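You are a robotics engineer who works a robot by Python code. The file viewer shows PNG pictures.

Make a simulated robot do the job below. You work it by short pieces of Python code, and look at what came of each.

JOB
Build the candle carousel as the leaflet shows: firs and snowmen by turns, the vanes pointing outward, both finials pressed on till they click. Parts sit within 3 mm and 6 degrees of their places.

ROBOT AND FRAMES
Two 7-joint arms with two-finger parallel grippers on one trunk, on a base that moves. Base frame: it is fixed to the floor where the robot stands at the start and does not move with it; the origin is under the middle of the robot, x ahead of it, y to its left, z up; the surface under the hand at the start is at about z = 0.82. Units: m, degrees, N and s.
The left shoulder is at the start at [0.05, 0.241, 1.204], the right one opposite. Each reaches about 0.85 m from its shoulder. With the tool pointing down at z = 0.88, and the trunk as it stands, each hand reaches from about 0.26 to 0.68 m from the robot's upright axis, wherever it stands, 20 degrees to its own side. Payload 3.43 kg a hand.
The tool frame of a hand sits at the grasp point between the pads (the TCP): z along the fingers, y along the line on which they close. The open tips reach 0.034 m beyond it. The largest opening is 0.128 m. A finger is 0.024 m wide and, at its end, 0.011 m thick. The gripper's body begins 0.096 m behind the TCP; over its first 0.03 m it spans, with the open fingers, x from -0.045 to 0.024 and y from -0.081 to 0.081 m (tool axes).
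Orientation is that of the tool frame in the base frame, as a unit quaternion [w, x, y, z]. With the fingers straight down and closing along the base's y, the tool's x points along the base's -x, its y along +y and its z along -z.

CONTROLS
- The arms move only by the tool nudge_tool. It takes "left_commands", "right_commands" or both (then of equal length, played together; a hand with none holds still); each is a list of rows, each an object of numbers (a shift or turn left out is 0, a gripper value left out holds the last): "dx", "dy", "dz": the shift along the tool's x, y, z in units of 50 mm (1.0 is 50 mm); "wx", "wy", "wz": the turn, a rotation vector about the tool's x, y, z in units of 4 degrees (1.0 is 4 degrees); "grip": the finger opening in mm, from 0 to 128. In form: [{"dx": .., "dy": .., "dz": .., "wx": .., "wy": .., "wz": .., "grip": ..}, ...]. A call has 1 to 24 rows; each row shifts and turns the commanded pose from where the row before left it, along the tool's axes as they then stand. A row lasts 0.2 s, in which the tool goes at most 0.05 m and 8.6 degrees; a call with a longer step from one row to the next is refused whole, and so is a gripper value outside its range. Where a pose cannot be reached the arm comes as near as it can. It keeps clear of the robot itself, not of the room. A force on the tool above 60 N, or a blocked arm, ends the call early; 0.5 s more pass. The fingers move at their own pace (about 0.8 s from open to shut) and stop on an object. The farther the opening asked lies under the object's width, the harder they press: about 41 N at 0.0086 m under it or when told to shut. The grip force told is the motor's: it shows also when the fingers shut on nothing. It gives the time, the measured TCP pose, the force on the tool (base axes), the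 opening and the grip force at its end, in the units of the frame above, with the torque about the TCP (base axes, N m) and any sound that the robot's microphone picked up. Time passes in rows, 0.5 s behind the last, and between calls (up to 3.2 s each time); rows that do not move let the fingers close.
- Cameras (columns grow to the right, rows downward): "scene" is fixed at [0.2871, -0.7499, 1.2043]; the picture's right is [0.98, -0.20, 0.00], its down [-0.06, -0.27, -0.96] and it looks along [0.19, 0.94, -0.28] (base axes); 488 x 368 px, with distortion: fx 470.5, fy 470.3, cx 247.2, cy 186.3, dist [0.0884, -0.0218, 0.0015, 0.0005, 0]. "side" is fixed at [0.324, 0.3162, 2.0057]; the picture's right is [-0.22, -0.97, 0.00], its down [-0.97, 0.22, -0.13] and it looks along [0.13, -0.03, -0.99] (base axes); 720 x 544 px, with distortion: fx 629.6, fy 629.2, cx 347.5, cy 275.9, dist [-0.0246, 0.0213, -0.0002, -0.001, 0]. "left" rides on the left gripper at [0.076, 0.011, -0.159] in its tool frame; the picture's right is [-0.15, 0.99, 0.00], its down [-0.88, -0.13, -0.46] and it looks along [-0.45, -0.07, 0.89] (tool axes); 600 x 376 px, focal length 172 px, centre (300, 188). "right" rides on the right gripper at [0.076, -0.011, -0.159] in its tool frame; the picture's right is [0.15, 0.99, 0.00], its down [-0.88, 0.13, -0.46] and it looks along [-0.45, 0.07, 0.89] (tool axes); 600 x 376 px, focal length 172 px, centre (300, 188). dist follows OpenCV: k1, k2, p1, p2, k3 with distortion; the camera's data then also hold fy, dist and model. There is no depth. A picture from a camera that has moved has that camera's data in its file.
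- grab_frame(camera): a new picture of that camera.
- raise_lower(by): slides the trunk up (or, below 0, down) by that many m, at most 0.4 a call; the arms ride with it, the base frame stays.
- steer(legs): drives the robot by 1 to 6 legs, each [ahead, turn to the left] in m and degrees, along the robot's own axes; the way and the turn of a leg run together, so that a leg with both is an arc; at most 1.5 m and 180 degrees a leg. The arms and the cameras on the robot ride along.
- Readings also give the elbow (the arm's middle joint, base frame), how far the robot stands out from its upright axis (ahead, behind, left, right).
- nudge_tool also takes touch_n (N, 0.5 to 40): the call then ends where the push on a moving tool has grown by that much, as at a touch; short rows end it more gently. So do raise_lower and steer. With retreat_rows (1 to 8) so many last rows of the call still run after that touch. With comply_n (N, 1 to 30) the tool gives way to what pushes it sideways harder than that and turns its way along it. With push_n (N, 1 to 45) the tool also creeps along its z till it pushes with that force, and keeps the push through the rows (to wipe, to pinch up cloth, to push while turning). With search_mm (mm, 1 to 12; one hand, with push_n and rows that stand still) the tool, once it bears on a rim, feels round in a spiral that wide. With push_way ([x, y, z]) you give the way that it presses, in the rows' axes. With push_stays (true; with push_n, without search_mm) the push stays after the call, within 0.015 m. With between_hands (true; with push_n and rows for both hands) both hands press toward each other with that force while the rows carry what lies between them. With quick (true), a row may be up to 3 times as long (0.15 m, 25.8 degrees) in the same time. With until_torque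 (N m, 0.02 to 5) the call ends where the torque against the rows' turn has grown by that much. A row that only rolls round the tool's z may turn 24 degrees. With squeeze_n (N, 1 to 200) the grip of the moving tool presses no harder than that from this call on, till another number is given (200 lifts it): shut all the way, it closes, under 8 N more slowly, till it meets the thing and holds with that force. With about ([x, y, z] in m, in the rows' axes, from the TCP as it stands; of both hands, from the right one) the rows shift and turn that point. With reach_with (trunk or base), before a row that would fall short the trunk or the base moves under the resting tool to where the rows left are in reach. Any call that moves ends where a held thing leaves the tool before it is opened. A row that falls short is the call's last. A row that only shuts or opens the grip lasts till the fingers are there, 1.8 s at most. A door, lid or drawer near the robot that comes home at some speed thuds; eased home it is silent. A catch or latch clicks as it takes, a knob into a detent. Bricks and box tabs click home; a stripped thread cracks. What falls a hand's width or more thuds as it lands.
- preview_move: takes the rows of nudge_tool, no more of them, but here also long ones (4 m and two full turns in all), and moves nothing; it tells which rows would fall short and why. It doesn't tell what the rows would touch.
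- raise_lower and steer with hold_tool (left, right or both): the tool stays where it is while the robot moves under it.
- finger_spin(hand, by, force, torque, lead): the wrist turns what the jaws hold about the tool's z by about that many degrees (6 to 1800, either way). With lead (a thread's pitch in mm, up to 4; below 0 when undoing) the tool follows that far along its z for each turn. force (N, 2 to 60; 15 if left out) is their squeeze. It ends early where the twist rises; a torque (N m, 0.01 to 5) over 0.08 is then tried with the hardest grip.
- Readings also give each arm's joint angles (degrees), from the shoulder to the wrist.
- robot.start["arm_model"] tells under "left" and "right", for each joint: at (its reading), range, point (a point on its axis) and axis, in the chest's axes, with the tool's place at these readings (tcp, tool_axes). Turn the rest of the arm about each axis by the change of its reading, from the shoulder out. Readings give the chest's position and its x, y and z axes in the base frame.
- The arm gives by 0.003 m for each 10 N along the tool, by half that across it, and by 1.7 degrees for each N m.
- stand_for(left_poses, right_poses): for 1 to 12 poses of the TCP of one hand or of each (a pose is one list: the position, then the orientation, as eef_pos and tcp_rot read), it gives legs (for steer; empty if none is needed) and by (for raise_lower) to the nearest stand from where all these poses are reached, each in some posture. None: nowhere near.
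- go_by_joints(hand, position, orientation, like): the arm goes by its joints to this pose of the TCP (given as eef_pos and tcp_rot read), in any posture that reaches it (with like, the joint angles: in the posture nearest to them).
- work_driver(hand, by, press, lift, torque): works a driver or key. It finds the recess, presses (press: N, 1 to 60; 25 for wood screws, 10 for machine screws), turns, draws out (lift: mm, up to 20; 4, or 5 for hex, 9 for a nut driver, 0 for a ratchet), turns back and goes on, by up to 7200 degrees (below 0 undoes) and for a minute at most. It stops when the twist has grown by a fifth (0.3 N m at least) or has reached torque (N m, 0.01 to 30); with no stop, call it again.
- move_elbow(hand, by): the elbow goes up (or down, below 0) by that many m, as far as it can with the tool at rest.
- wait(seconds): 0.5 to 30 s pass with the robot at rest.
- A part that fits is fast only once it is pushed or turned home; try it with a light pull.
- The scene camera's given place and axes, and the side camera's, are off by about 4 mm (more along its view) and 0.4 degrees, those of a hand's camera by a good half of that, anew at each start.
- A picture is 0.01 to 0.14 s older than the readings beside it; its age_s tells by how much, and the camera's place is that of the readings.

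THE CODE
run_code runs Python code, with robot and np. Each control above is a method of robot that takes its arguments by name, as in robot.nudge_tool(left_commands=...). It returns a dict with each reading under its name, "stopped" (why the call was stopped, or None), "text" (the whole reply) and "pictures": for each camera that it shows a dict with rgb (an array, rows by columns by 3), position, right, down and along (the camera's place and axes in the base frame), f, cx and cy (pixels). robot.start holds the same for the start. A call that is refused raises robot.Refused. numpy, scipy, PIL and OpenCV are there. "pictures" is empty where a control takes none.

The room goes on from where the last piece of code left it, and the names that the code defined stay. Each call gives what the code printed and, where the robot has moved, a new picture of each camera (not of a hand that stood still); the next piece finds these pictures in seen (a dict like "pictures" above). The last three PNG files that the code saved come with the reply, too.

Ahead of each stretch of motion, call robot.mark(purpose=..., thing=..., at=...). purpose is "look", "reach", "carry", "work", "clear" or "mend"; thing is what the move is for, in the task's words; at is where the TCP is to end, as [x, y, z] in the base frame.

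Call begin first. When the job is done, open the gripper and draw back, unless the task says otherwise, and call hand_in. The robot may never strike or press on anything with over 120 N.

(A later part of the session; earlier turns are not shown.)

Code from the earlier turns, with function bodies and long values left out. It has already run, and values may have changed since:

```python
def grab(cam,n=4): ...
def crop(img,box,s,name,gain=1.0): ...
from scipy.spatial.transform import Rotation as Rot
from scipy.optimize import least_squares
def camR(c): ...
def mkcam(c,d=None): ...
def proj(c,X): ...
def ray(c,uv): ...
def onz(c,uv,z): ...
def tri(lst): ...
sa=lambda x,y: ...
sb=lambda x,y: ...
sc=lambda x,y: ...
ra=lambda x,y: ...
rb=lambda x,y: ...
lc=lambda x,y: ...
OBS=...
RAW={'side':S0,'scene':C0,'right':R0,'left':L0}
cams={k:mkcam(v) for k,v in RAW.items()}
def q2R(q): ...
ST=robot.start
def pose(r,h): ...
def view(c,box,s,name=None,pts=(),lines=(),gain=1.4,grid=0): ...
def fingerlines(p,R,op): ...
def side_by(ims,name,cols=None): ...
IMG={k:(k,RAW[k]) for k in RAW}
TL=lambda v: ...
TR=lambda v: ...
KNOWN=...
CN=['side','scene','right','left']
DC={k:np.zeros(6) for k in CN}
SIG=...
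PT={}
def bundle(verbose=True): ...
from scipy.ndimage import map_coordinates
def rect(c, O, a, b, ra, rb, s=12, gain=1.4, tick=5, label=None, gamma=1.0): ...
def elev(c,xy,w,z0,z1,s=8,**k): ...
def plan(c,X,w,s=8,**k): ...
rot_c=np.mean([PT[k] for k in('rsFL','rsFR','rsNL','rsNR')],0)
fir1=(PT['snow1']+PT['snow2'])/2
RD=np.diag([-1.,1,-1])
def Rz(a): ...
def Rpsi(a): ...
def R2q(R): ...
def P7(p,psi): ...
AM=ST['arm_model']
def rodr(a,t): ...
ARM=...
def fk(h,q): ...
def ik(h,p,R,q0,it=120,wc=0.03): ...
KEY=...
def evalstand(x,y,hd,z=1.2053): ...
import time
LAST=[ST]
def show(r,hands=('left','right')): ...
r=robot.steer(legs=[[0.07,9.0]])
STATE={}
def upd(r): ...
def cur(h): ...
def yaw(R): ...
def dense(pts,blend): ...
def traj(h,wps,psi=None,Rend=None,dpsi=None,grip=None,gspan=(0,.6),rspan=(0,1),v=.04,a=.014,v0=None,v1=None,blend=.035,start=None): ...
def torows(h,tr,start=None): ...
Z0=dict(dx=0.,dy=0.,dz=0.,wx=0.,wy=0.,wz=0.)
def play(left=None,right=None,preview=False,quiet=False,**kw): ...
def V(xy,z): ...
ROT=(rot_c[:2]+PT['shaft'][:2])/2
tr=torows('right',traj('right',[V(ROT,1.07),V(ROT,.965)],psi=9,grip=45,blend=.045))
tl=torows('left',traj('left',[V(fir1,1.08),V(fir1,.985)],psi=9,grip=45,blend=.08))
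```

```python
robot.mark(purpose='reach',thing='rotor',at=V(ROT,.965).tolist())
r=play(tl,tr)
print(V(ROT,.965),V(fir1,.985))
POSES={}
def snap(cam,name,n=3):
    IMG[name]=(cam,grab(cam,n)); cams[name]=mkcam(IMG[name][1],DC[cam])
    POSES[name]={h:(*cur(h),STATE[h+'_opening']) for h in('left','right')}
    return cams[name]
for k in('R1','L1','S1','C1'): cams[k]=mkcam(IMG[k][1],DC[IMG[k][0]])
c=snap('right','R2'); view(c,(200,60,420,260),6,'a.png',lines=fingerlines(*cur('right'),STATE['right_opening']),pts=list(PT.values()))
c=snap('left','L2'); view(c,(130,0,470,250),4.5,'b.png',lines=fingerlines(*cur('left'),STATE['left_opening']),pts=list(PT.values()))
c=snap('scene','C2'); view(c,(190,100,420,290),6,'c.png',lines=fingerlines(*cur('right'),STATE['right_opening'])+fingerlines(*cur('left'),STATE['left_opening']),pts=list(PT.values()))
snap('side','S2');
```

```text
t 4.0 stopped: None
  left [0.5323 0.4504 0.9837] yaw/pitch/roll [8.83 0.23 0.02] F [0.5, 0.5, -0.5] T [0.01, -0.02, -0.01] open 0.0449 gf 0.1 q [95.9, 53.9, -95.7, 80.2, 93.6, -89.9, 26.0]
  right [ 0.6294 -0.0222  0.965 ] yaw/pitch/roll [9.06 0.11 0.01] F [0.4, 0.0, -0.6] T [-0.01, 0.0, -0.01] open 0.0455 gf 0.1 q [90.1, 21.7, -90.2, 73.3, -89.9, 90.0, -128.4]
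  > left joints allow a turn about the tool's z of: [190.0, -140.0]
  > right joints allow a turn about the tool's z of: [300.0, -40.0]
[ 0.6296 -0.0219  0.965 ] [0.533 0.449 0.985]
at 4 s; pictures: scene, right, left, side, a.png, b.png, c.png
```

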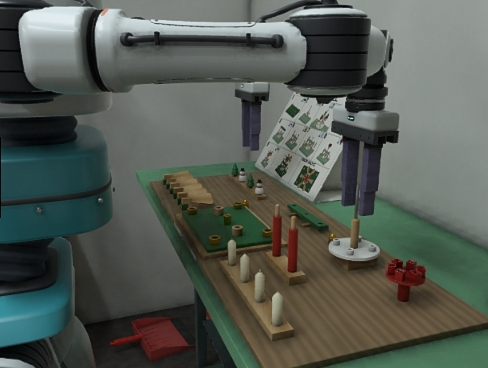

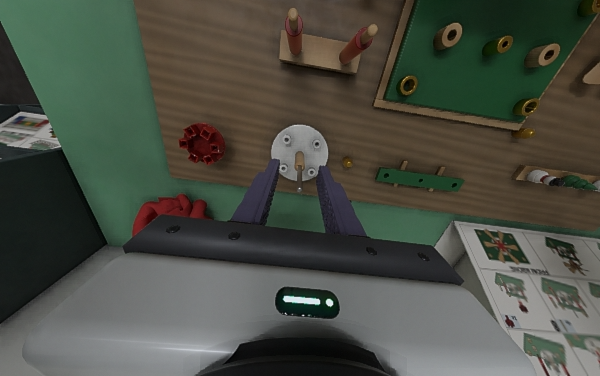

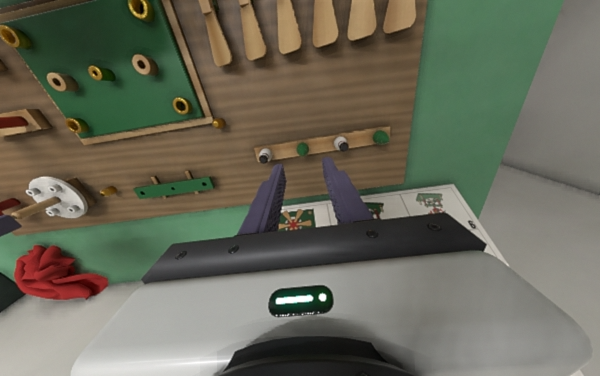

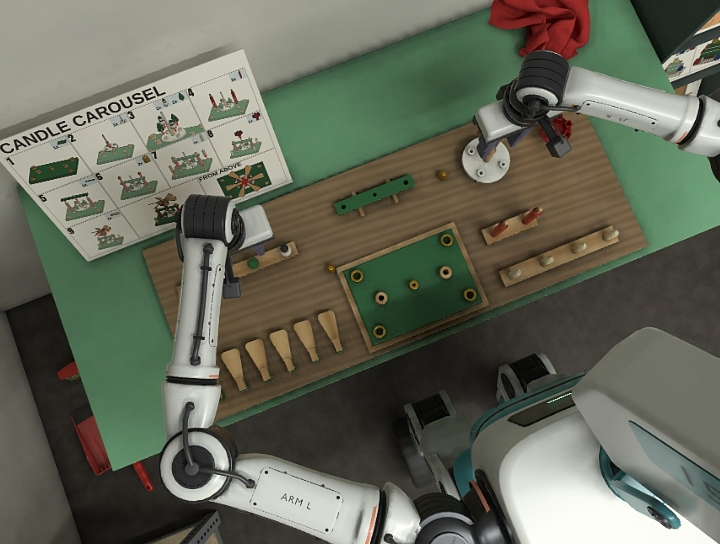

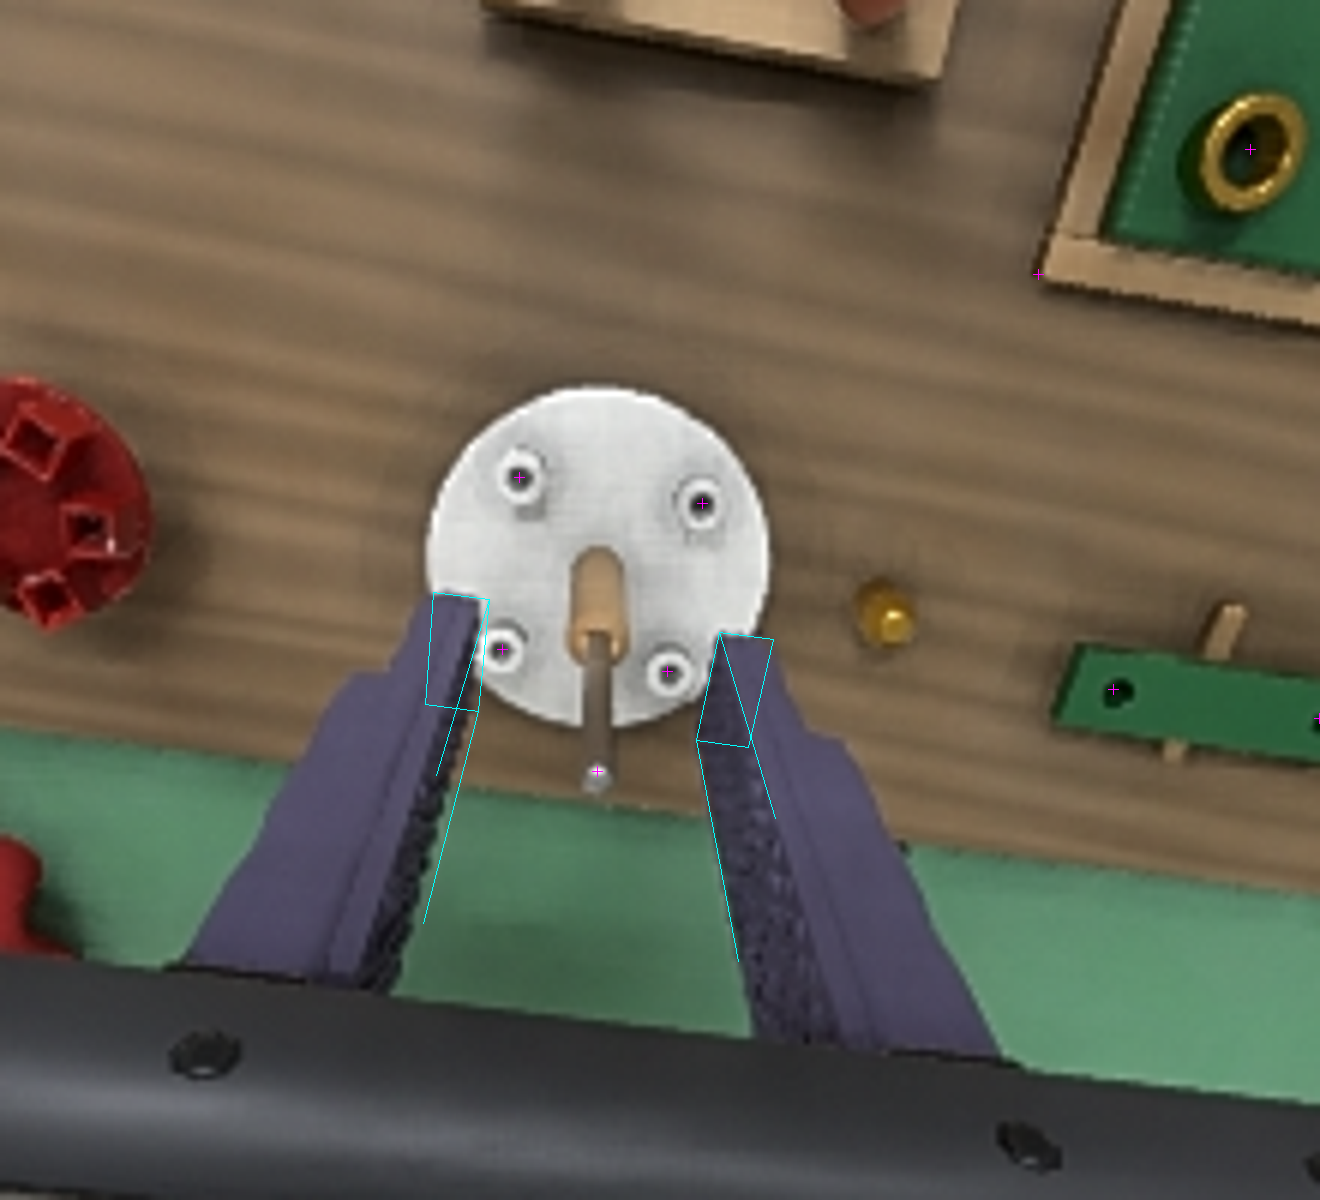

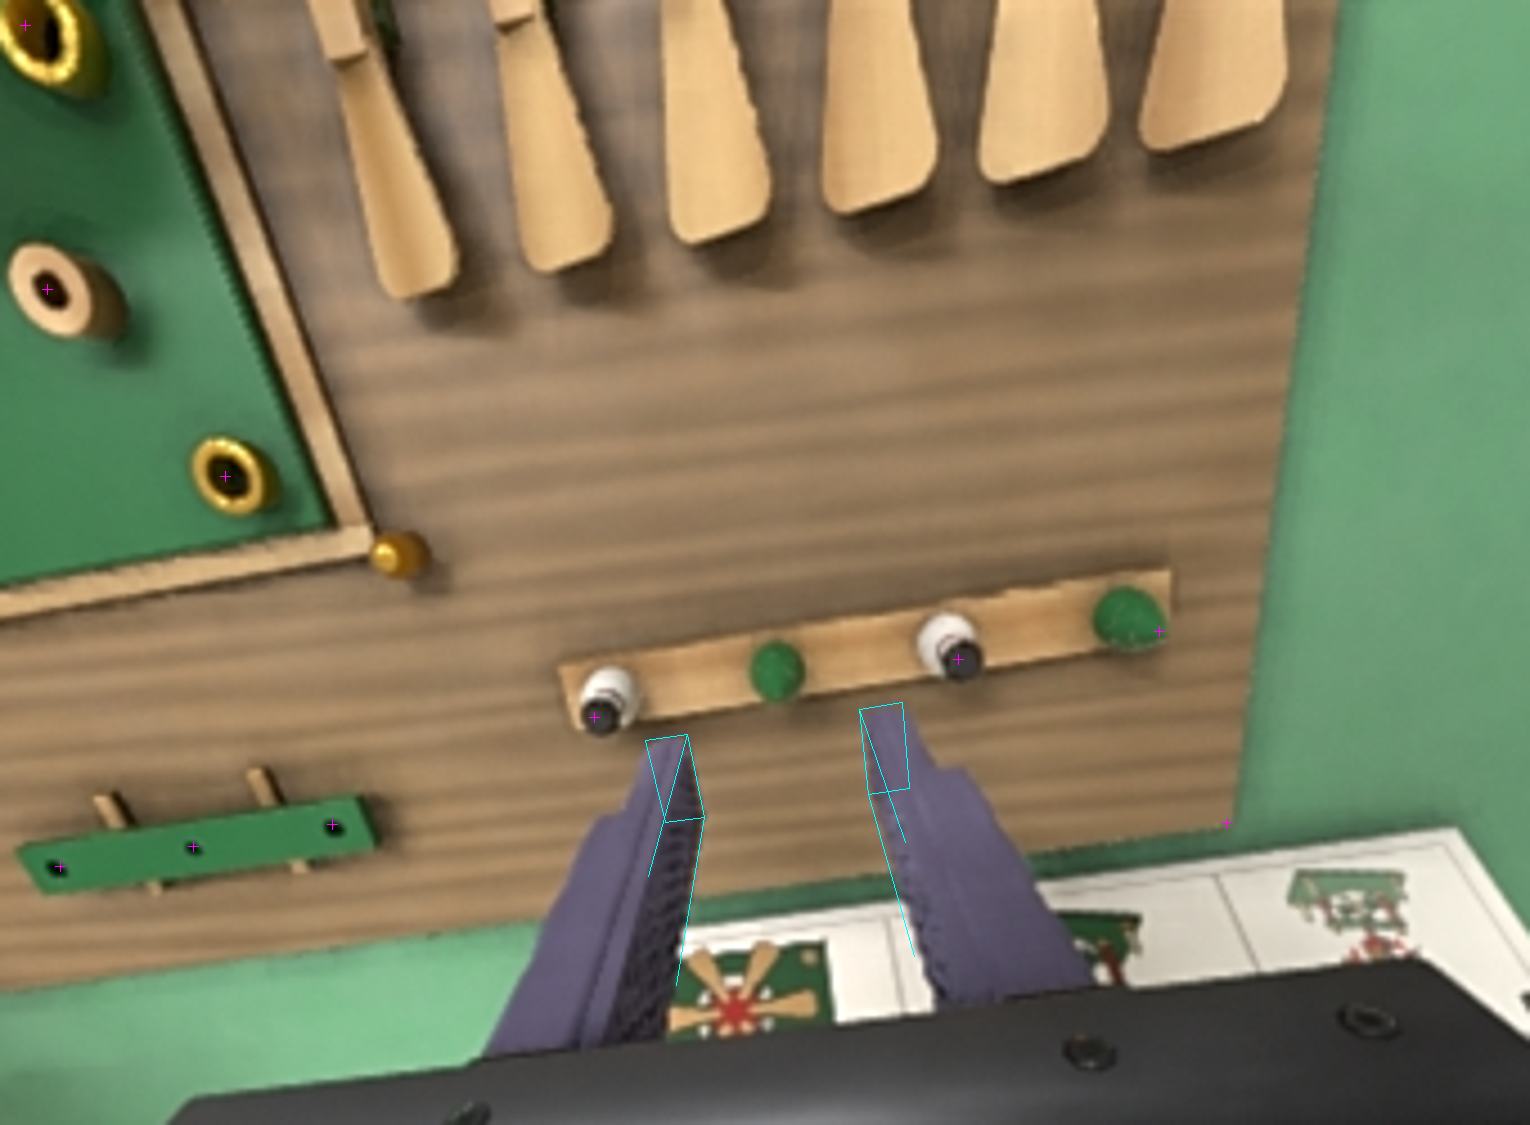

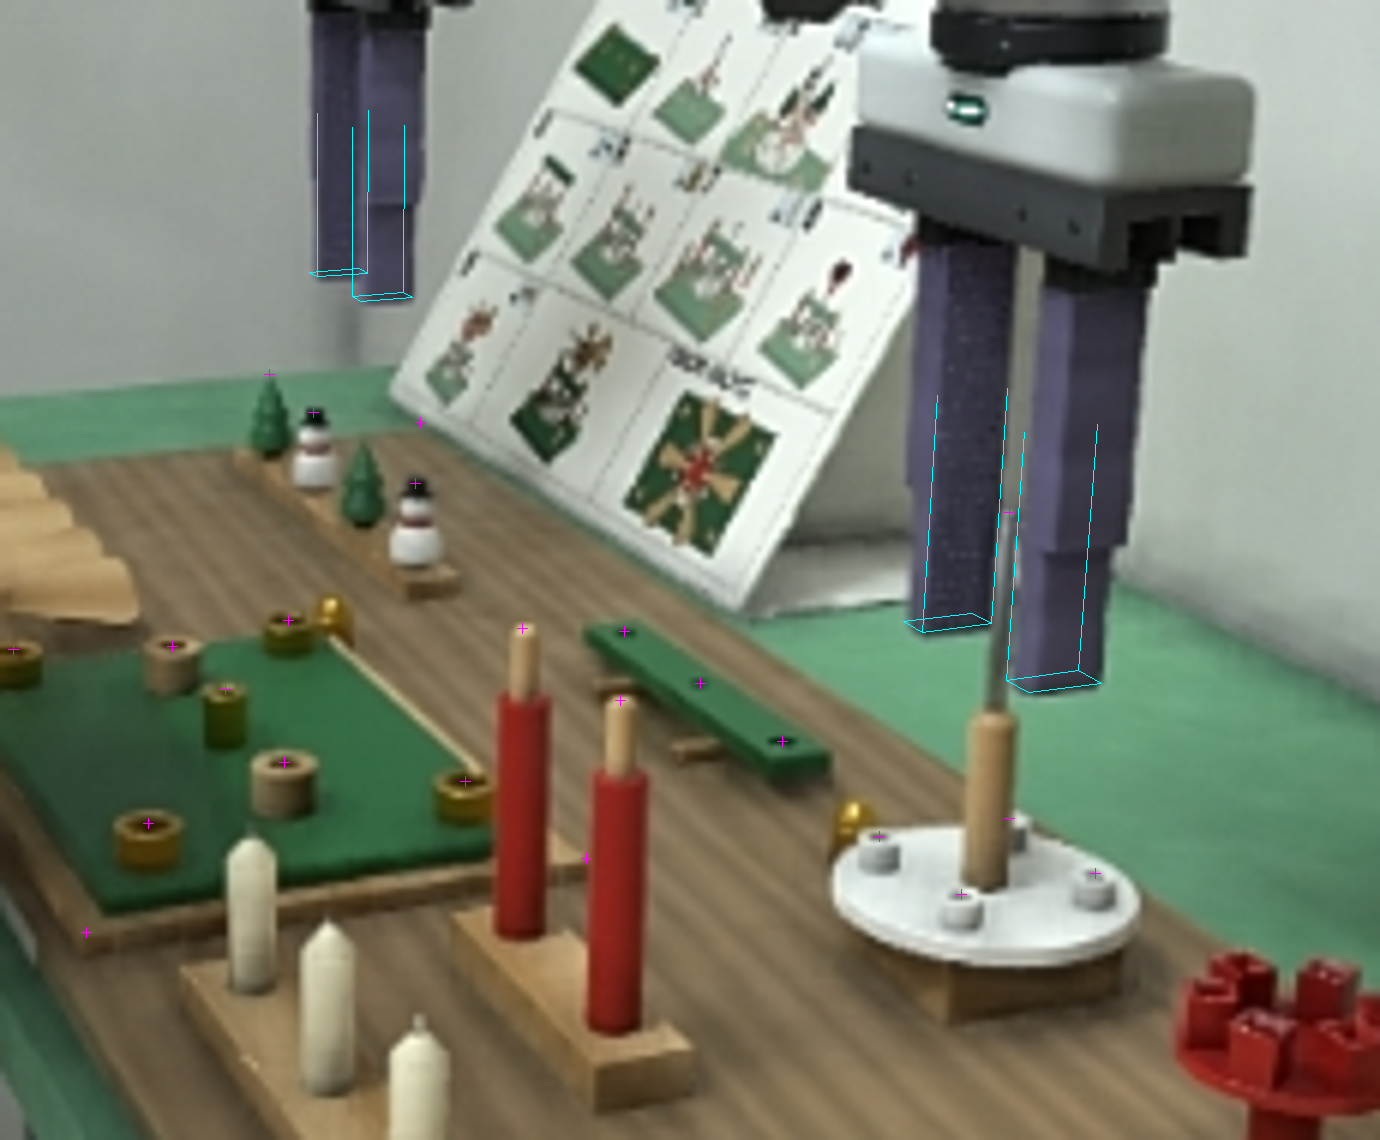

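```python
def samp(img,uv):
    return np.stack([map_coordinates(img[...,k],[uv[...,1]-.5,uv[...,0]-.5],order=3,mode='nearest',prefilter=True) for k in range(img.shape[2])],-1)
def sub(c,uv,m=8):
    H,W=c['rgb'].shape[:2]
    x0=int(max(0,uv[...,0].min()-m));x1=int(min(W,uv[...,0].max()+m));y0=int(max(0,uv[...,1].min()-m));y1=int(min(H,uv[...,1].max()+m))
    return samp(np.asarray(c['rgb'][y0:y1,x0:x1],float),uv-[x0,y0])
def fitcircle(c,X,r,pol=0,sr=1.6,arc=None,w=None,fixr=False,iters=3):
    # pol +1: brighter inside, -1 darker inside, 0 any colour change
    X=np.array(X,float); th=np.radians(np.arange(0,360,7.5) if arc is None else np.array(arc,float)); n=np.stack([np.cos(th),np.sin(th),0*th],1)
    for it in range(iters):
        pxm=np.linalg.norm(proj(c,X+n*(r+1e-4))-proj(c,X+n*r),axis=1)/1e-4
        t=np.linspace(-sr,sr,33)[None,:]/pxm[:,None]
        Q=X+n[:,None,:]*(r+t)[...,None]
        I=sub(c,proj(c,Q.reshape(-1,3)).reshape(len(th),-1,2))
        G=np.gradient(I,axis=1)
        g=np.linalg.norm(G,axis=2) if pol==0 else -pol*(G@(np.array(w) if w is not None else np.ones(3)/3))
        j=g.argmax(1); gm=g.max(1); ok=(j>0)&(j<32)&(gm>0)
        if ok.sum()<8: return None
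        ww=np.clip(g-.6*gm[:,None],0,None); off=(ww*t).sum(1)/np.maximum(ww.sum(1),1e-9)
        wt=np.sqrt(np.clip(gm/np.median(gm[ok]),0,1.2))*ok*pxm
        s=least_squares(lambda p:wt*(n[:,0]*p[0]+n[:,1]*p[1]+(0 if fixr else p[2])-off),np.zeros(3),loss='cauchy',f_scale=.2,x_scale=1e-3)
        X[:2]+=s.x[:2]; r+=0 if fixr else s.x[2]
    return X,r,float(np.sqrt(np.mean(s.fun[ok]**2))),int(ok.sum())
def inimg(c,X,m=8):
    u=proj(c,X)[0]; H,W=c['rgb'].shape[:2]; return m<u[0]<W-m and m<u[1]<H-m and (X-c['p'])@c['R'][:,2]>0
for k,r0,pol in [('sockR',.011,1),('sockL',.011,1),('sockR',.0045,-1),('bush',.008,1),('bush',.0032,-1),('cupFR',.0105,1),('cupFL',.0105,1),('cupNR',.0105,1),('cupNL',.0105,1),('cupFL',.0075,-1),('beamL',.0042,-1),('beamM',.0035,-1),('beamR',.0042,-1),('rsNL',.003,-1),('rsNR',.003,-1),('rsFL',.003,-1),('rsFR',.003,-1)]:
    print(k,r0,PT[k])
    for i in('S2','right','R1','R2','left','L1','L2'):
        if not inimg(cams[i],PT[k]): continue
        f=fitcircle(cams[i],PT[k],r0,pol,w=[1,0,0] if not k.startswith('beam') else [0,1,0])
        if f: print('    ',i,((f[0]-PT[k])[:2]*1e3).round(2),'r %.2f rms %.2f n %d'%(f[1]*1e3,f[2],f[3]))
side_by([plan(cams[i],PT[k],16,10,gain=1.5,label=i+' '+k) for i in('S2','R2','L2') for k in('bush','sockR','sockL','cupFL','beamM')],'a.png',5)
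view(cams['R2'],(440,215,600,376),8,'b.png',gain=1.8)
```

```text
sockR 0.011 [0.4361 0.1055 0.8612]
     S2 [-0.22 -0.4 ] r 11.03 rms 0.08 n 48
     right [0.68 0.59] r 11.24 rms 0.17 n 47
     R1 [0.81 1.09] r 11.13 rms 0.09 n 48
     R2 [-0.41  1.08] r 11.09 rms 0.24 n 48
     left [0.43 0.32] r 11.36 rms 0.17 n 48
     L1 [2.08 1.36] r 11.30 rms 0.08 n 48
     L2 [0.2  0.44] r 11.20 rms 0.27 n 48
sockL 0.011 [0.4159 0.232  0.8607]
     S2 [-0.19 -0.32] r 10.96 rms 0.16 n 48
     right [1.05 1.25] r 11.25 rms 0.12 n 48
     R1 [0.83 2.45] r 11.21 rms 0.17 n 48
     R2 [-0.61  2.38] r 11.14 rms 0.20 n 48
     left [ 0.65 -0.08] r 11.39 rms 0.20 n 46
     L1 [2.15 1.14] r 11.25 rms 0.09 n 48
     L2 [0.32 0.84] r 11.12 rms 0.12 n 48
sockR 0.0045 [0.4361 0.1055 0.8612]
     S2 [ 0.12 -0.43] r 5.12 rms 0.14 n 48
     right [1.11 0.8 ] r 5.00 rms 0.12 n 48
     R1 [1.09 1.48] r 4.89 rms 0.13 n 48
     R2 [-0.42  1.17] r 5.14 rms 0.15 n 48
     left [0.52 0.25] r 3.99 rms 0.08 n 48
     L1 [2.18 1.33] r 4.06 rms 0.06 n 48
     L2 [0.21 0.65] r 4.75 rms 0.13 n 48
bush 0.008 [0.4259 0.1688 0.8651]
     S2 [-0.36 -0.33] r 8.07 rms 0.11 n 48
     right [0.32 0.02] r 7.89 rms 0.37 n 48
     R1 [0.49 1.15] r 7.98 rms 0.20 n 48
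     R2 [-0.36  1.62] r 8.25 rms 0.22 n 48
     left [0.15 0.21] r 8.28 rms 0.15 n 48
     L1 [1.77 1.35] r 8.43 rms 0.11 n 48
     L2 [0.18 1.24] r 8.10 rms 0.15 n 45
bush 0.0032 [0.4259 0.1688 0.8651]
     S2 [-0.22 -0.32] r 2.37 rms 0.10 n 48
     right [0.8  0.14] r 2.61 rms 0.23 n 48
     R1 [0.37 1.28] r 3.25 rms 0.35 n 48
     R2 [-0.36  1.56] r 3.02 rms 0.16 n 48
     left [0.01 0.23] r 2.86 rms 0.07 n 48
     L1 [2.   1.08] r 2.64 rms 0.04 n 48
     L2 [0.3  1.07] r 2.78 rms 0.28 n 47
cupFR 0.0105 [0.4942 0.0887 0.8564]
     S2 [ 0.13 -0.66] r 10.84 rms 0.12 n 48
     right [1.33 0.53] r 11.41 rms 0.20 n 48
     R1 [1.4  0.84] r 11.24 rms 0.13 n 48
     R2 [0.3  0.93] r 11.18 rms 0.30 n 45
     left [ 0.38 -0.04] r 11.47 rms 0.13 n 48
     L1 [0.56 0.87] r 10.61 rms 0.64 n 38
     L2 [-0.17  0.03] r 10.73 rms 0.38 n 47
cupFL 0.0105 [0.4663 0.2666 0.8563]
     S2 [-0.34 -0.45] r 10.99 rms 0.14 n 48
     right [0.88 0.85] r 11.06 rms 0.31 n 44
     R1 [0.74 2.17] r 11.16 rms 0.13 n 42
     R2 [-0.48  1.24] r 10.34 rms 0.45 n 47
     left [ 0.26 -0.26] r 11.40 rms 0.17 n 48
     L1 [2.26 1.21] r 11.34 rms 0.13 n 48
     L2 [0.32 0.72] r 11.11 rms 0.17 n 48
cupNR 0.0105 [0.3857 0.0712 0.8574]
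     S2 [ 0.01 -0.46] r 10.87 rms 0.21 n 48
     right [0.47 0.21] r 11.00 rms 0.12 n 48
     R1 [0.92 0.61] r 11.35 rms 0.20 n 48
     left [0.3  0.29] r 11.34 rms 0.11 n 48
     L1 [2.24 1.83] r 11.53 rms 0.09 n 48
cupNL 0.0105 [0.3576 0.2487 0.8579]
     S2 [-0.8   0.03] r 10.91 rms 0.17 n 48
     right [ 0.34 -0.03] r 10.88 rms 0.22 n 43
     R1 [0.37 1.76] r 11.06 rms 0.16 n 47
     left [0.34 0.15] r 11.42 rms 0.09 n 48
     L1 [1.81 1.78] r 11.36 rms 0.12 n 48
cupFL 0.0075 [0.4663 0.2666 0.8563]
     S2 [-0.7  -0.49] r 7.25 rms 0.19 n 48
     right [0.76 0.99] r 6.62 rms 0.42 n 46
     R1 [1.   2.59] r 6.84 rms 0.21 n 48
     R2 [-0.32  2.54] r 7.05 rms 0.38 n 48
     left [-0.11 -0.59] r 5.18 rms 0.17 n 48
     L1 [1.93 1.09] r 5.46 rms 0.13 n 48
     L2 [0.3  0.72] r 6.86 rms 0.16 n 48
beamL 0.0042 [0.6012 0.2612 0.8442]
     S2 [ 0.26 -0.36] r 4.25 rms 0.13 n 48
     right [ 3.58 -2.57] r 7.03 rms 0.42 n 43
     R1 [ 4.21 -0.27] r 8.42 rms 0.42 n 35
     R2 [1.29 2.84] r 4.24 rms 0.20 n 48
     left [1.51 0.28] r 3.81 rms 0.06 n 48
     L1 [3.98 1.79] r 3.74 rms 0.10 n 48
     L2 [1.91 0.46] r 3.74 rms 0.12 n 48
beamM 0.0035 [0.6121 0.198  0.844 ]
     S2 [-0.42  0.15] r 3.23 rms 0.11 n 48
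     right [-1.   -3.58] r 2.74 rms 0.16 n 44
     R1 [ 0.28 -0.34] r 5.08 rms 0.31 n 47
     R2 [0.64 2.45] r 3.34 rms 0.11 n 48
     left [ 1.78 -0.1 ] r 3.30 rms 0.12 n 48
     L1 [4.28 1.87] r 3.70 rms 0.07 n 48
     L2 [ 1.03 -0.24] r 2.82 rms 0.10 n 48
beamR 0.0042 [0.6224 0.135  0.8434]
     S2 [-0.43 -0.43] r 4.36 rms 0.10 n 48
     right [2.04 1.49] r 3.26 rms 0.06 n 48
     R1 [2.91 2.23] r 4.36 rms 0.14 n 48
     R2 [0.75 1.94] r 4.50 rms 0.15 n 48
     left [1.85 0.22] r 3.54 rms 0.05 n 48
     L1 [3.87 0.52] r 3.65 rms 0.07 n 48
     L2 [ 1.31 -2.25] r 3.71 rms 0.14 n 48
rsNL 0.003 [ 0.603  -0.003   0.8659]
     S2 [ 0.26 -0.9 ] r 3.18 rms 0.09 n 48
     right [ 1.82 -0.86] r 2.33 rms 0.10 n 48
     R1 [ 1.79 -0.11] r 2.35 rms 0.12 n 48
     R2 [0.63 0.07] r 2.96 rms 0.16 n 48
     left [ 0.   -0.26] r 2.36 rms 0.10 n 48
     L1 [-0.53 -0.81] r 2.70 rms 0.21 n 48
     L2 [ 1.04 -2.79] r 2.73 rms 0.06 n 48
rsNR 0.003 [ 0.6105 -0.0481  0.8659]
     S2 [-0.54 -0.66] r 2.84 rms 0.14 n 48
     right [ 1.71 -0.61] r 2.21 rms 0.06 n 48
     R1 [ 1.79 -0.39] r 2.47 rms 0.19 n 48
     R2 [0.53 0.1 ] r 3.01 rms 0.13 n 48
     left [ 1.66 -1.15] r 3.65 rms 0.08 n 48
     L1 [1.15 0.39] r 2.85 rms 0.30 n 41
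     L2 [ 0.51 -3.21] r 2.79 rms 0.16 n 48
rsFL 0.003 [0.6483 0.0034 0.8657]
     S2 [-0.53 -0.01] r 2.96 rms 0.06 n 48
     right [2.12 0.85] r 3.13 rms 0.25 n 48
     R1 [2.36 2.36] r 2.16 rms 0.18 n 48
     R2 [0.66 1.1 ] r 3.07 rms 0.09 n 48
     left [-1.08  3.85] r 2.79 rms 0.16 n 47
     L1 [-2.25  0.7 ] r 2.49 rms 0.32 n 43
     L2 [ 1.08 -2.84] r 2.66 rms 0.05 n 48
rsFR 0.003 [ 0.6557 -0.0406  0.8654]
     S2 [ 2.54 -0.32] r 3.55 rms 0.49 n 47
     right [ 1.76 -1.18] r 3.12 rms 0.11 n 48
     R1 [ 2.67 -0.01] r 2.47 rms 0.06 n 48
     R2 [ 0.6  -0.15] r 3.06 rms 0.07 n 48
     left [-0.13  2.84] r 8.70 rms 0.60 n 38
     L1 [-0.83  5.1 ] r 2.00 rms 0.44 n 47
     L2 [ 1.02 -4.79] r 2.52 rms 0.09 n 48
at 4 s; pictures: a.png, b.png
```

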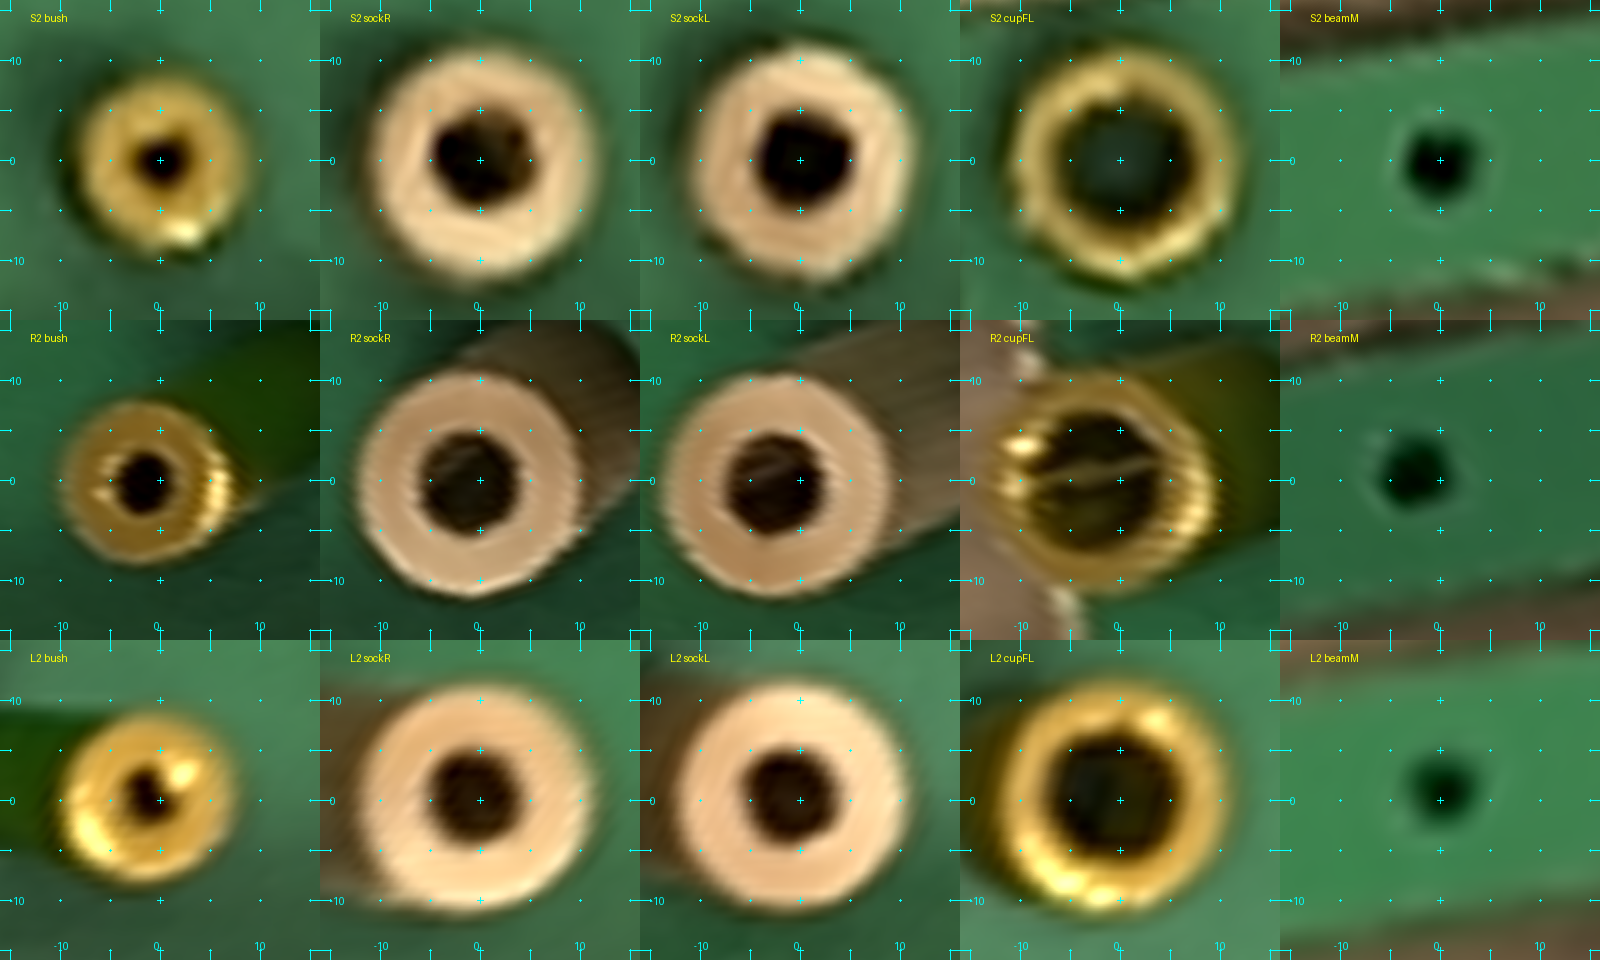

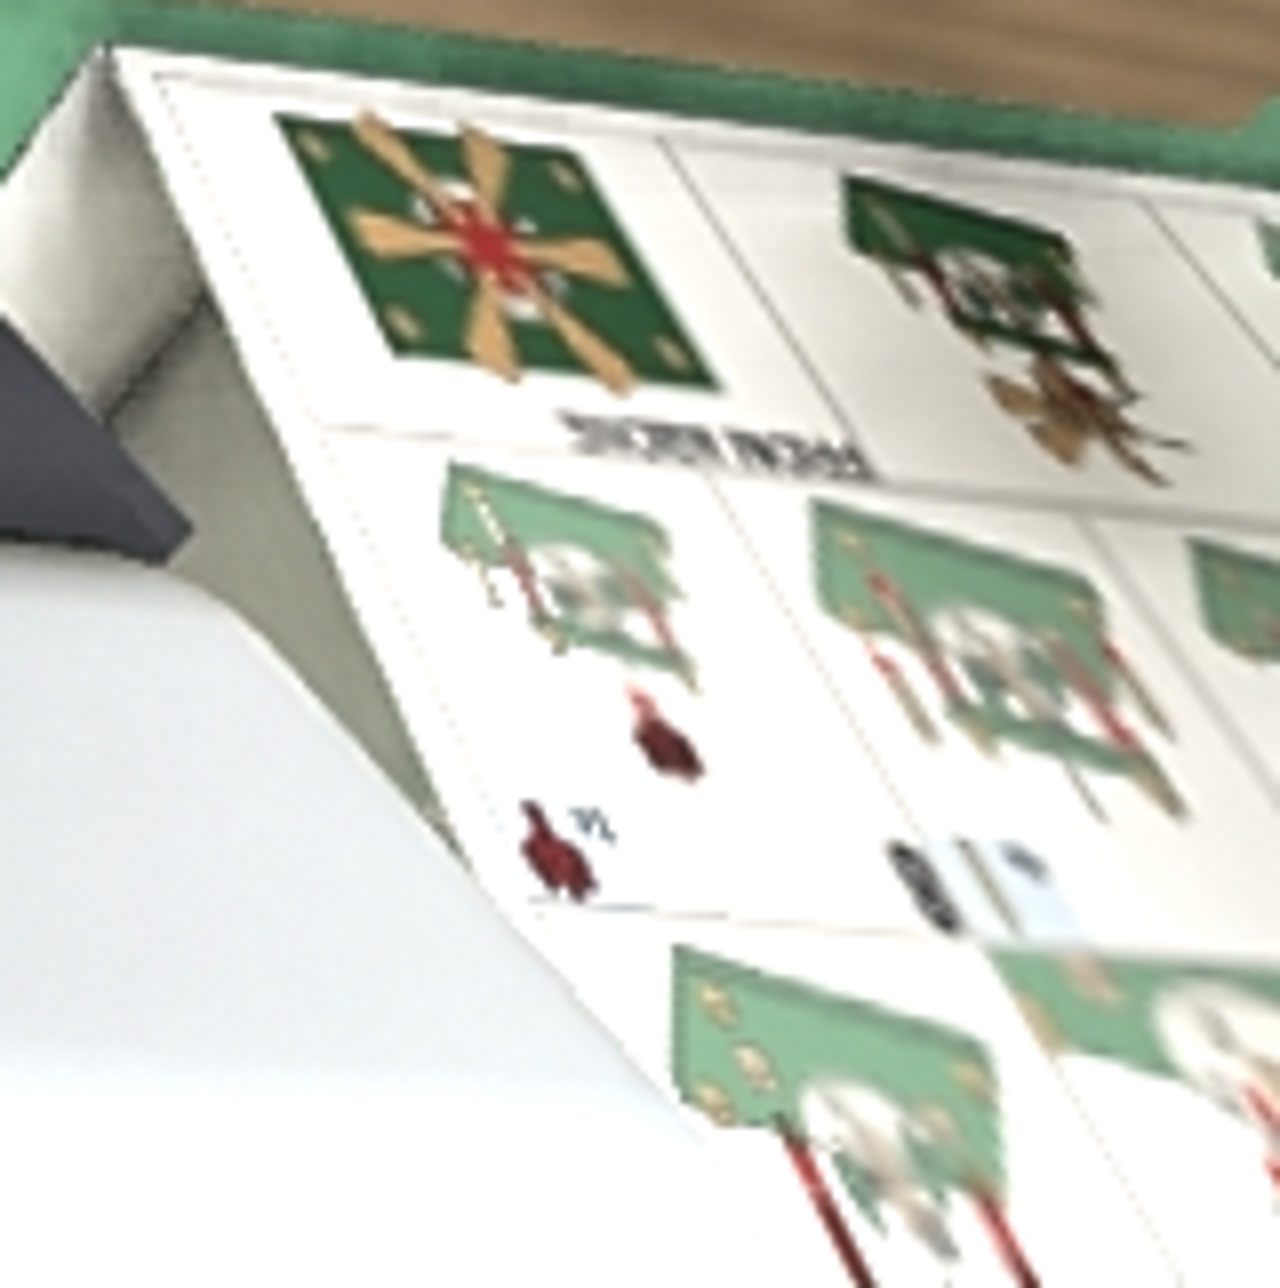

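```python
from scipy.sparse import lil_matrix
DI={}  # per-image pose error (world shift, world rot about the TCP)
PRE=np.zeros(3)
TOOLK=[]  # (camera, point in nominal camera coords, uv, sd)
for i,Xk,uv,s in KNOWN:
    if i in('left','right'):
        c=mkcam(RAW[i]); TOOLK.append((i,(Xk-c['p'])@c['R'],uv,.7))
KNOWN2=[(i,Xk,uv,s,True) for i,Xk,uv,s in KNOWN if i in('side','scene')]
def imcam(i,D,di,pre):
    cn,raw=IMG[i]; c=mkcam(raw,D[cn])
    if cn in('left','right'):
        Q=Rot.from_rotvec(di[3:]).as_matrix(); c['R']=Q@c['R']; c['p']=c['p']+di[:3]
        if i in('left','right'):
            Q=Rz(np.degrees(pre[2])); c['R']=Q@c['R']; c['p']=Q@c['p']+[pre[0],pre[1],0]
    return c
ZS=[]  # groups of points at equal height
def bundle(verbose=1):
    names=[n for n in OBS if len(OBS[n])>=2]
    used=sorted({o[0] for n in names for o in OBS[n]}|{k[0] for k in KNOWN2}); hi=[i for i in used if IMG[i][0] in('left','right')]
    X0=np.array([PT[n] if n in PT else tri([(cams[o[0]],o[1]) for o in OBS[n]]) for n in names])
    x0=np.concatenate([np.concatenate([DC[c] for c in CN]),PRE]+[DI.get(i,np.zeros(6)) for i in hi]+[X0.ravel()])
    k0=27+6*len(hi); by={i:[(j,o[1],o[2] if len(o)>2 else .45) for j,n in enumerate(names) for o in OBS[n] if o[0]==i] for i in used}
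    by={i:(np.array([b[0] for b in v],int),np.array([b[1] for b in v]),np.array([b[2] for b in v])) for i,v in by.items() if v}
    sdi=np.array([.0004]*3+[np.radians(.08)]*3)
    def res(x):
        D={c:x[6*i:6*i+6] for i,c in enumerate(CN)}; pre=x[24:27]; X=x[k0:].reshape(-1,3)
        di={i:x[27+6*j:33+6*j] for j,i in enumerate(hi)}
        cs={i:imcam(i,D,di.get(i),pre) for i in used}
        out=[D[c]/SIG[c] for c in CN]+[pre/[.001,.001,.002]]+[di[i]/sdi for i in hi]
        for i,(j,uv,s) in by.items(): out.append(((proj(cs[i],X[j])-uv)/s[:,None]).ravel())
        for i,Xk,uv,s,isp in KNOWN2:
            if isp: Xk=Rz(np.degrees(pre[2]))@Xk+[pre[0],pre[1],0]
            out.append((proj(cs[i],Xk)[0]-uv)/s)
        for cn,Y,uv,s in TOOLK:
            y=(Y-D[cn][:3])@Rot.from_rotvec(D[cn][3:]).as_matrix(); out.append((172.2*y[:2]/y[2]+[300,188]-uv)/s)
        for g in ZS:
            z=np.array([X[names.index(n),2] for n in g if n in names]); out.append((z-z.mean())/.0002)
        return np.concatenate(out)
    s=least_squares(res,x0,loss='soft_l1',f_scale=2,x_scale=1e-3,max_nfev=25)
    x=s.x
    for i,c in enumerate(CN): DC[c]=x[6*i:6*i+6]
    PRE[:]=x[24:27]
    for j,i in enumerate(hi): DI[i]=x[27+6*j:33+6*j]
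    for n,Xp in zip(names,x[k0:].reshape(-1,3)): PT[n]=Xp
    for i in IMG: cams[i]=imcam(i,DC,DI.get(i,np.zeros(6)),PRE)
    sd=np.sqrt(np.diag(np.linalg.inv(s.jac.T@s.jac)))
    if verbose:
        print('cost',s.cost,'n',len(s.fun),'pre',PRE*1e3)
        for c in CN: print(c,(DC[c][:3]*1000).round(2),np.degrees(DC[c][3:]).round(3))
        for i in hi: print('  ',i,(DI[i][:3]*1000).round(2),np.degrees(DI[i][3:]).round(2))
        for j,n in enumerate(names):
            e=[(o[0],float(np.linalg.norm(proj(cams[o[0]],PT[n])[0]-o[1]).round(1))) for o in OBS[n]]
            print(n,PT[n],(sd[k0+3*j:k0+3+3*j]*1000).round(1),len(e),[a for a in e if a[1]>.45])
def addobs(n,i,uv,s=.2):
    OBS[n]=[o for o in OBS.get(n,[]) if o[0]!=i]+[(i,tuple(uv),s)]
CIRC={'sockR':(.0111,1),'sockL':(.0111,1),'bush':(.008,1),'cupFR':(.011,1),'cupFL':(.011,1),'cupNR':(.011,1),'cupNL':(.011,1),'beamL':(.0042,-1),'beamM':(.0033,-1),'beamR':(.0042,-1),'rsNL':(.003,-1),'rsNR':(.003,-1),'rsFL':(.003,-1),'rsFR':(.003,-1)}
def auto(i,keys,s=.2,as_=None):
    ok=[]
    for k in keys:
        if not inimg(cams[i],PT[k]): continue
        r0,pol=CIRC[k]
        f=fitcircle(cams[i],PT[k],r0,pol,w=[1,0,0] if not k.startswith('beam') else [0,1,0])
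        if f and abs(f[1]-r0)<.0008 and f[2]<.31 and f[3]>=44 and np.linalg.norm(f[0]-PT[k])<.005:
            addobs(k,as_ or i,proj(cams[i],f[0])[0],s*(1+f[2]*2)); ok.append(k)
    print(i,'used',ok)
BASEK=['sockR','sockL','bush','cupFR','cupFL','cupNR','cupNL']; BEAMK=['beamL','beamM','beamR']; RSK=['rsNL','rsNR','rsFL','rsFR']
auto('S2',BASEK+BEAMK+RSK[:3],.15,as_='side'); auto('right',BASEK+RSK); auto('left',BASEK+BEAMK); auto('R1',BASEK+RSK+['beamR']); auto('L1',BASEK+BEAMK); auto('R2',BASEK+BEAMK+RSK); auto('L2',BASEK+BEAMK+RSK)
addobs('snow1','L2',(130+599/4.5,718/4.5),.3); addobs('snow2','L2',(130+962/4.5,661/4.5),.3)
addobs('shaft','R2',(200+596/6,60+778/6),.4)
ZS=[['sockR','sockL'],['cupFR','cupFL','cupNR','cupNL'],BEAMK,RSK,['snow1','snow2'],['pilL','pilR']]
# finger tips seen by the scene camera at the second pose
pr2,Rr2,o2=POSES['C2']['right']; pl2,Rl2,ol2=POSES['C2']['left']
KNOWN2+=[('scene',pr2+Rr2@[-.012,-o2/2-.011,.034],(190+1103/6,100+687/6),.5,False),('scene',pr2+Rr2@[.012,-o2/2,.034],(190+1010/6,100+683/6),.5,False),
('scene',pl2+Rl2@[-.012,-ol2/2-.011,.034],(190+415/6,100+299/6),.5,False),('scene',pl2+Rl2@[.012,ol2/2+.011,.034],(190+315/6,100+275/6),.5,False)]
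t=time.time(); bundle(); print(time.time()-t)
```

```text
S2 used ['sockR', 'sockL', 'bush', 'cupFR', 'cupFL', 'cupNR', 'cupNL', 'beamL', 'beamM', 'beamR', 'rsNL', 'rsNR', 'rsFL']
right used ['sockR', 'sockL', 'cupFR', 'cupNR', 'rsNL', 'rsNR', 'rsFL', 'rsFR']
left used ['sockR', 'sockL', 'bush', 'cupFR', 'cupFL', 'cupNR', 'cupNL', 'beamL', 'beamM', 'beamR']
R1 used ['sockR', 'sockL', 'bush', 'cupFR', 'cupNR', 'cupNL', 'rsNL', 'rsNR', 'rsFR', 'beamR']
L1 used ['sockR', 'sockL', 'bush', 'cupFL', 'cupNR', 'cupNL', 'beamL', 'beamM', 'beamR']
R2 used ['sockR', 'sockL', 'bush', 'cupFR', 'beamL', 'beamM', 'beamR', 'rsNL', 'rsNR', 'rsFL', 'rsFR']
L2 used ['sockR', 'sockL', 'bush', 'cupFL', 'beamL', 'beamM', 'beamR', 'rsNL', 'rsNR', 'rsFL', 'rsFR']
cost 42.776163967419315 n 370 pre [ 0.0062  0.3265 -0.229 ]
side [ 0.25  0.79 -4.24] [ 0.019 -0.088 -0.102]
scene [  1.05   0.77 -15.53] [-0.209 -0.3   -0.114]
right [0.24 0.05 1.03] [0.098 0.146 0.003]
left [-1.56  0.14  2.37] [-0.212 -0.324  0.197]
   L1 [-0.08 -0.22  0.02] [-0.08  0.04 -0.05]
   L2 [ 0.02  0.02 -0.04] [0.03 0.01 0.03]
   R1 [-0.12  0.06 -0.2 ] [-0.01  0.06  0.  ]
   R2 [-0.11  0.21  0.07] [0.02 0.   0.02]
   left [ 0.17 -0.09  0.24] [-0.02 -0.11 -0.02]
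   right [-0.01  0.18  0.1 ] [ 0.07 -0.01  0.02]
bush [0.4258 0.1696 0.8655] [0.5 0.5 0.6] 8 []
sockR [0.4361 0.1062 0.8618] [0.5 0.5 0.6] 8 []
sockL [0.4159 0.2329 0.8618] [0.5 0.5 0.6] 8 [('scene', 0.5)]
cupFR [0.4946 0.0892 0.8573] [0.5 0.5 0.6] 6 []
cupFL [0.4661 0.2674 0.8573] [0.5 0.5 0.6] 6 []
cupNL [0.3572 0.2499 0.8574] [0.5 0.6 0.6] 6 []
cupNR [0.3859 0.0719 0.8573] [0.5 0.6 0.6] 6 []
beamL [0.6019 0.2624 0.8451] [0.5 0.6 0.6] 6 [('scene', 0.6)]
beamM [0.6122 0.1993 0.8451] [0.5 0.5 0.6] 6 []
beamR [0.6223 0.1358 0.8451] [0.5 0.5 0.6] 8 [('scene', 0.5)]
shaft [ 0.63   -0.0215  0.9747] [0.6 0.6 0.9] 3 []
pilL [ 0.4888 -0.0019  0.9412] [0.7 0.8 0.7] 3 [('right', 0.5)]
pilR [ 0.4993 -0.0661  0.9412] [0.7 0.8 0.7] 3 [('right', 0.7)]
rsFL [0.6482 0.0045 0.8669] [0.5 0.5 0.6] 5 [('scene', 0.7)]
snow1 [0.5434 0.3868 0.8748] [0.7 0.7 1. ] 4 []
snow2 [0.5226 0.5147 0.8749] [0.7 0.9 1. ] 4 [('scene', 0.5)]
fir2 [0.5119 0.5796 0.879 ] [1.3 2.4 1.7] 3 [('left', 0.5)]
brdFL [0.6064 0.6534 0.8308] [1.3 1.6 1.9] 3 [('right', 0.8)]
frNR [0.3615 0.0376 0.8374] [0.8 1.  1.1] 3 [('left', 0.5)]
frNL [0.3231 0.2749 0.8374] [0.7 0.9 1.2] 4 []
frFR [0.5294 0.064  0.8359] [1.1 0.8 2.5] 3 []
rsFR [ 0.6554 -0.0404  0.8669] [0.6 0.6 0.6] 6 [('side', 0.8)]
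rsNL [ 0.6034 -0.0028  0.8669] [0.5 0.5 0.6] 6 []
rsNR [ 0.6105 -0.0477  0.8669] [0.5 0.5 0.6] 6 []
3.9698047637939453
at 4 s; pictures: none, as the robot has not moved
```

```python
ROT=np.mean([PT[k] for k in RSK],0)[:2]*.7+PT['shaft'][:2]*.3
def G(g,n=1): return [dict(Z0,grip=float(g)) for i in range(n)]
robot.mark(purpose='reach',thing='rotor',at=V(ROT,.914).tolist())
rows=torows('right',traj('right',[V(ROT,.914)],psi=9,grip=30,v=.025,a=.01))
r=play(right=rows+G(0),squeeze_n=30)
print(ROT)
c=snap('right','R3'); a=view(c,(240,120,360,240),7,lines=fingerlines(*cur('right'),STATE['right_opening']),pts=list(PT.values()))
c=snap('scene','C3'); b=view(c,(300,160,420,280),7,lines=fingerlines(*cur('right'),STATE['right_opening']),pts=list(PT.values()))
side_by([a,b],'a.png')
```

```text
t 7.7 stopped: None
  right [ 0.6284 -0.0219  0.914 ] yaw/pitch/roll [ 8.95 -0.35  0.09] F [0.3, 1.2, -0.6] T [0.05, 0.03, -0.01] open 0.0127 gf 23.7 q [85.3, 21.6, -92.1, 72.9, -93.1, 84.7, -128.5]
  > right joints allow a turn about the tool's z of: [300.0, -40.0]
[ 0.6296 -0.0216]
at 8 s; pictures: scene, right, side, a.png
```

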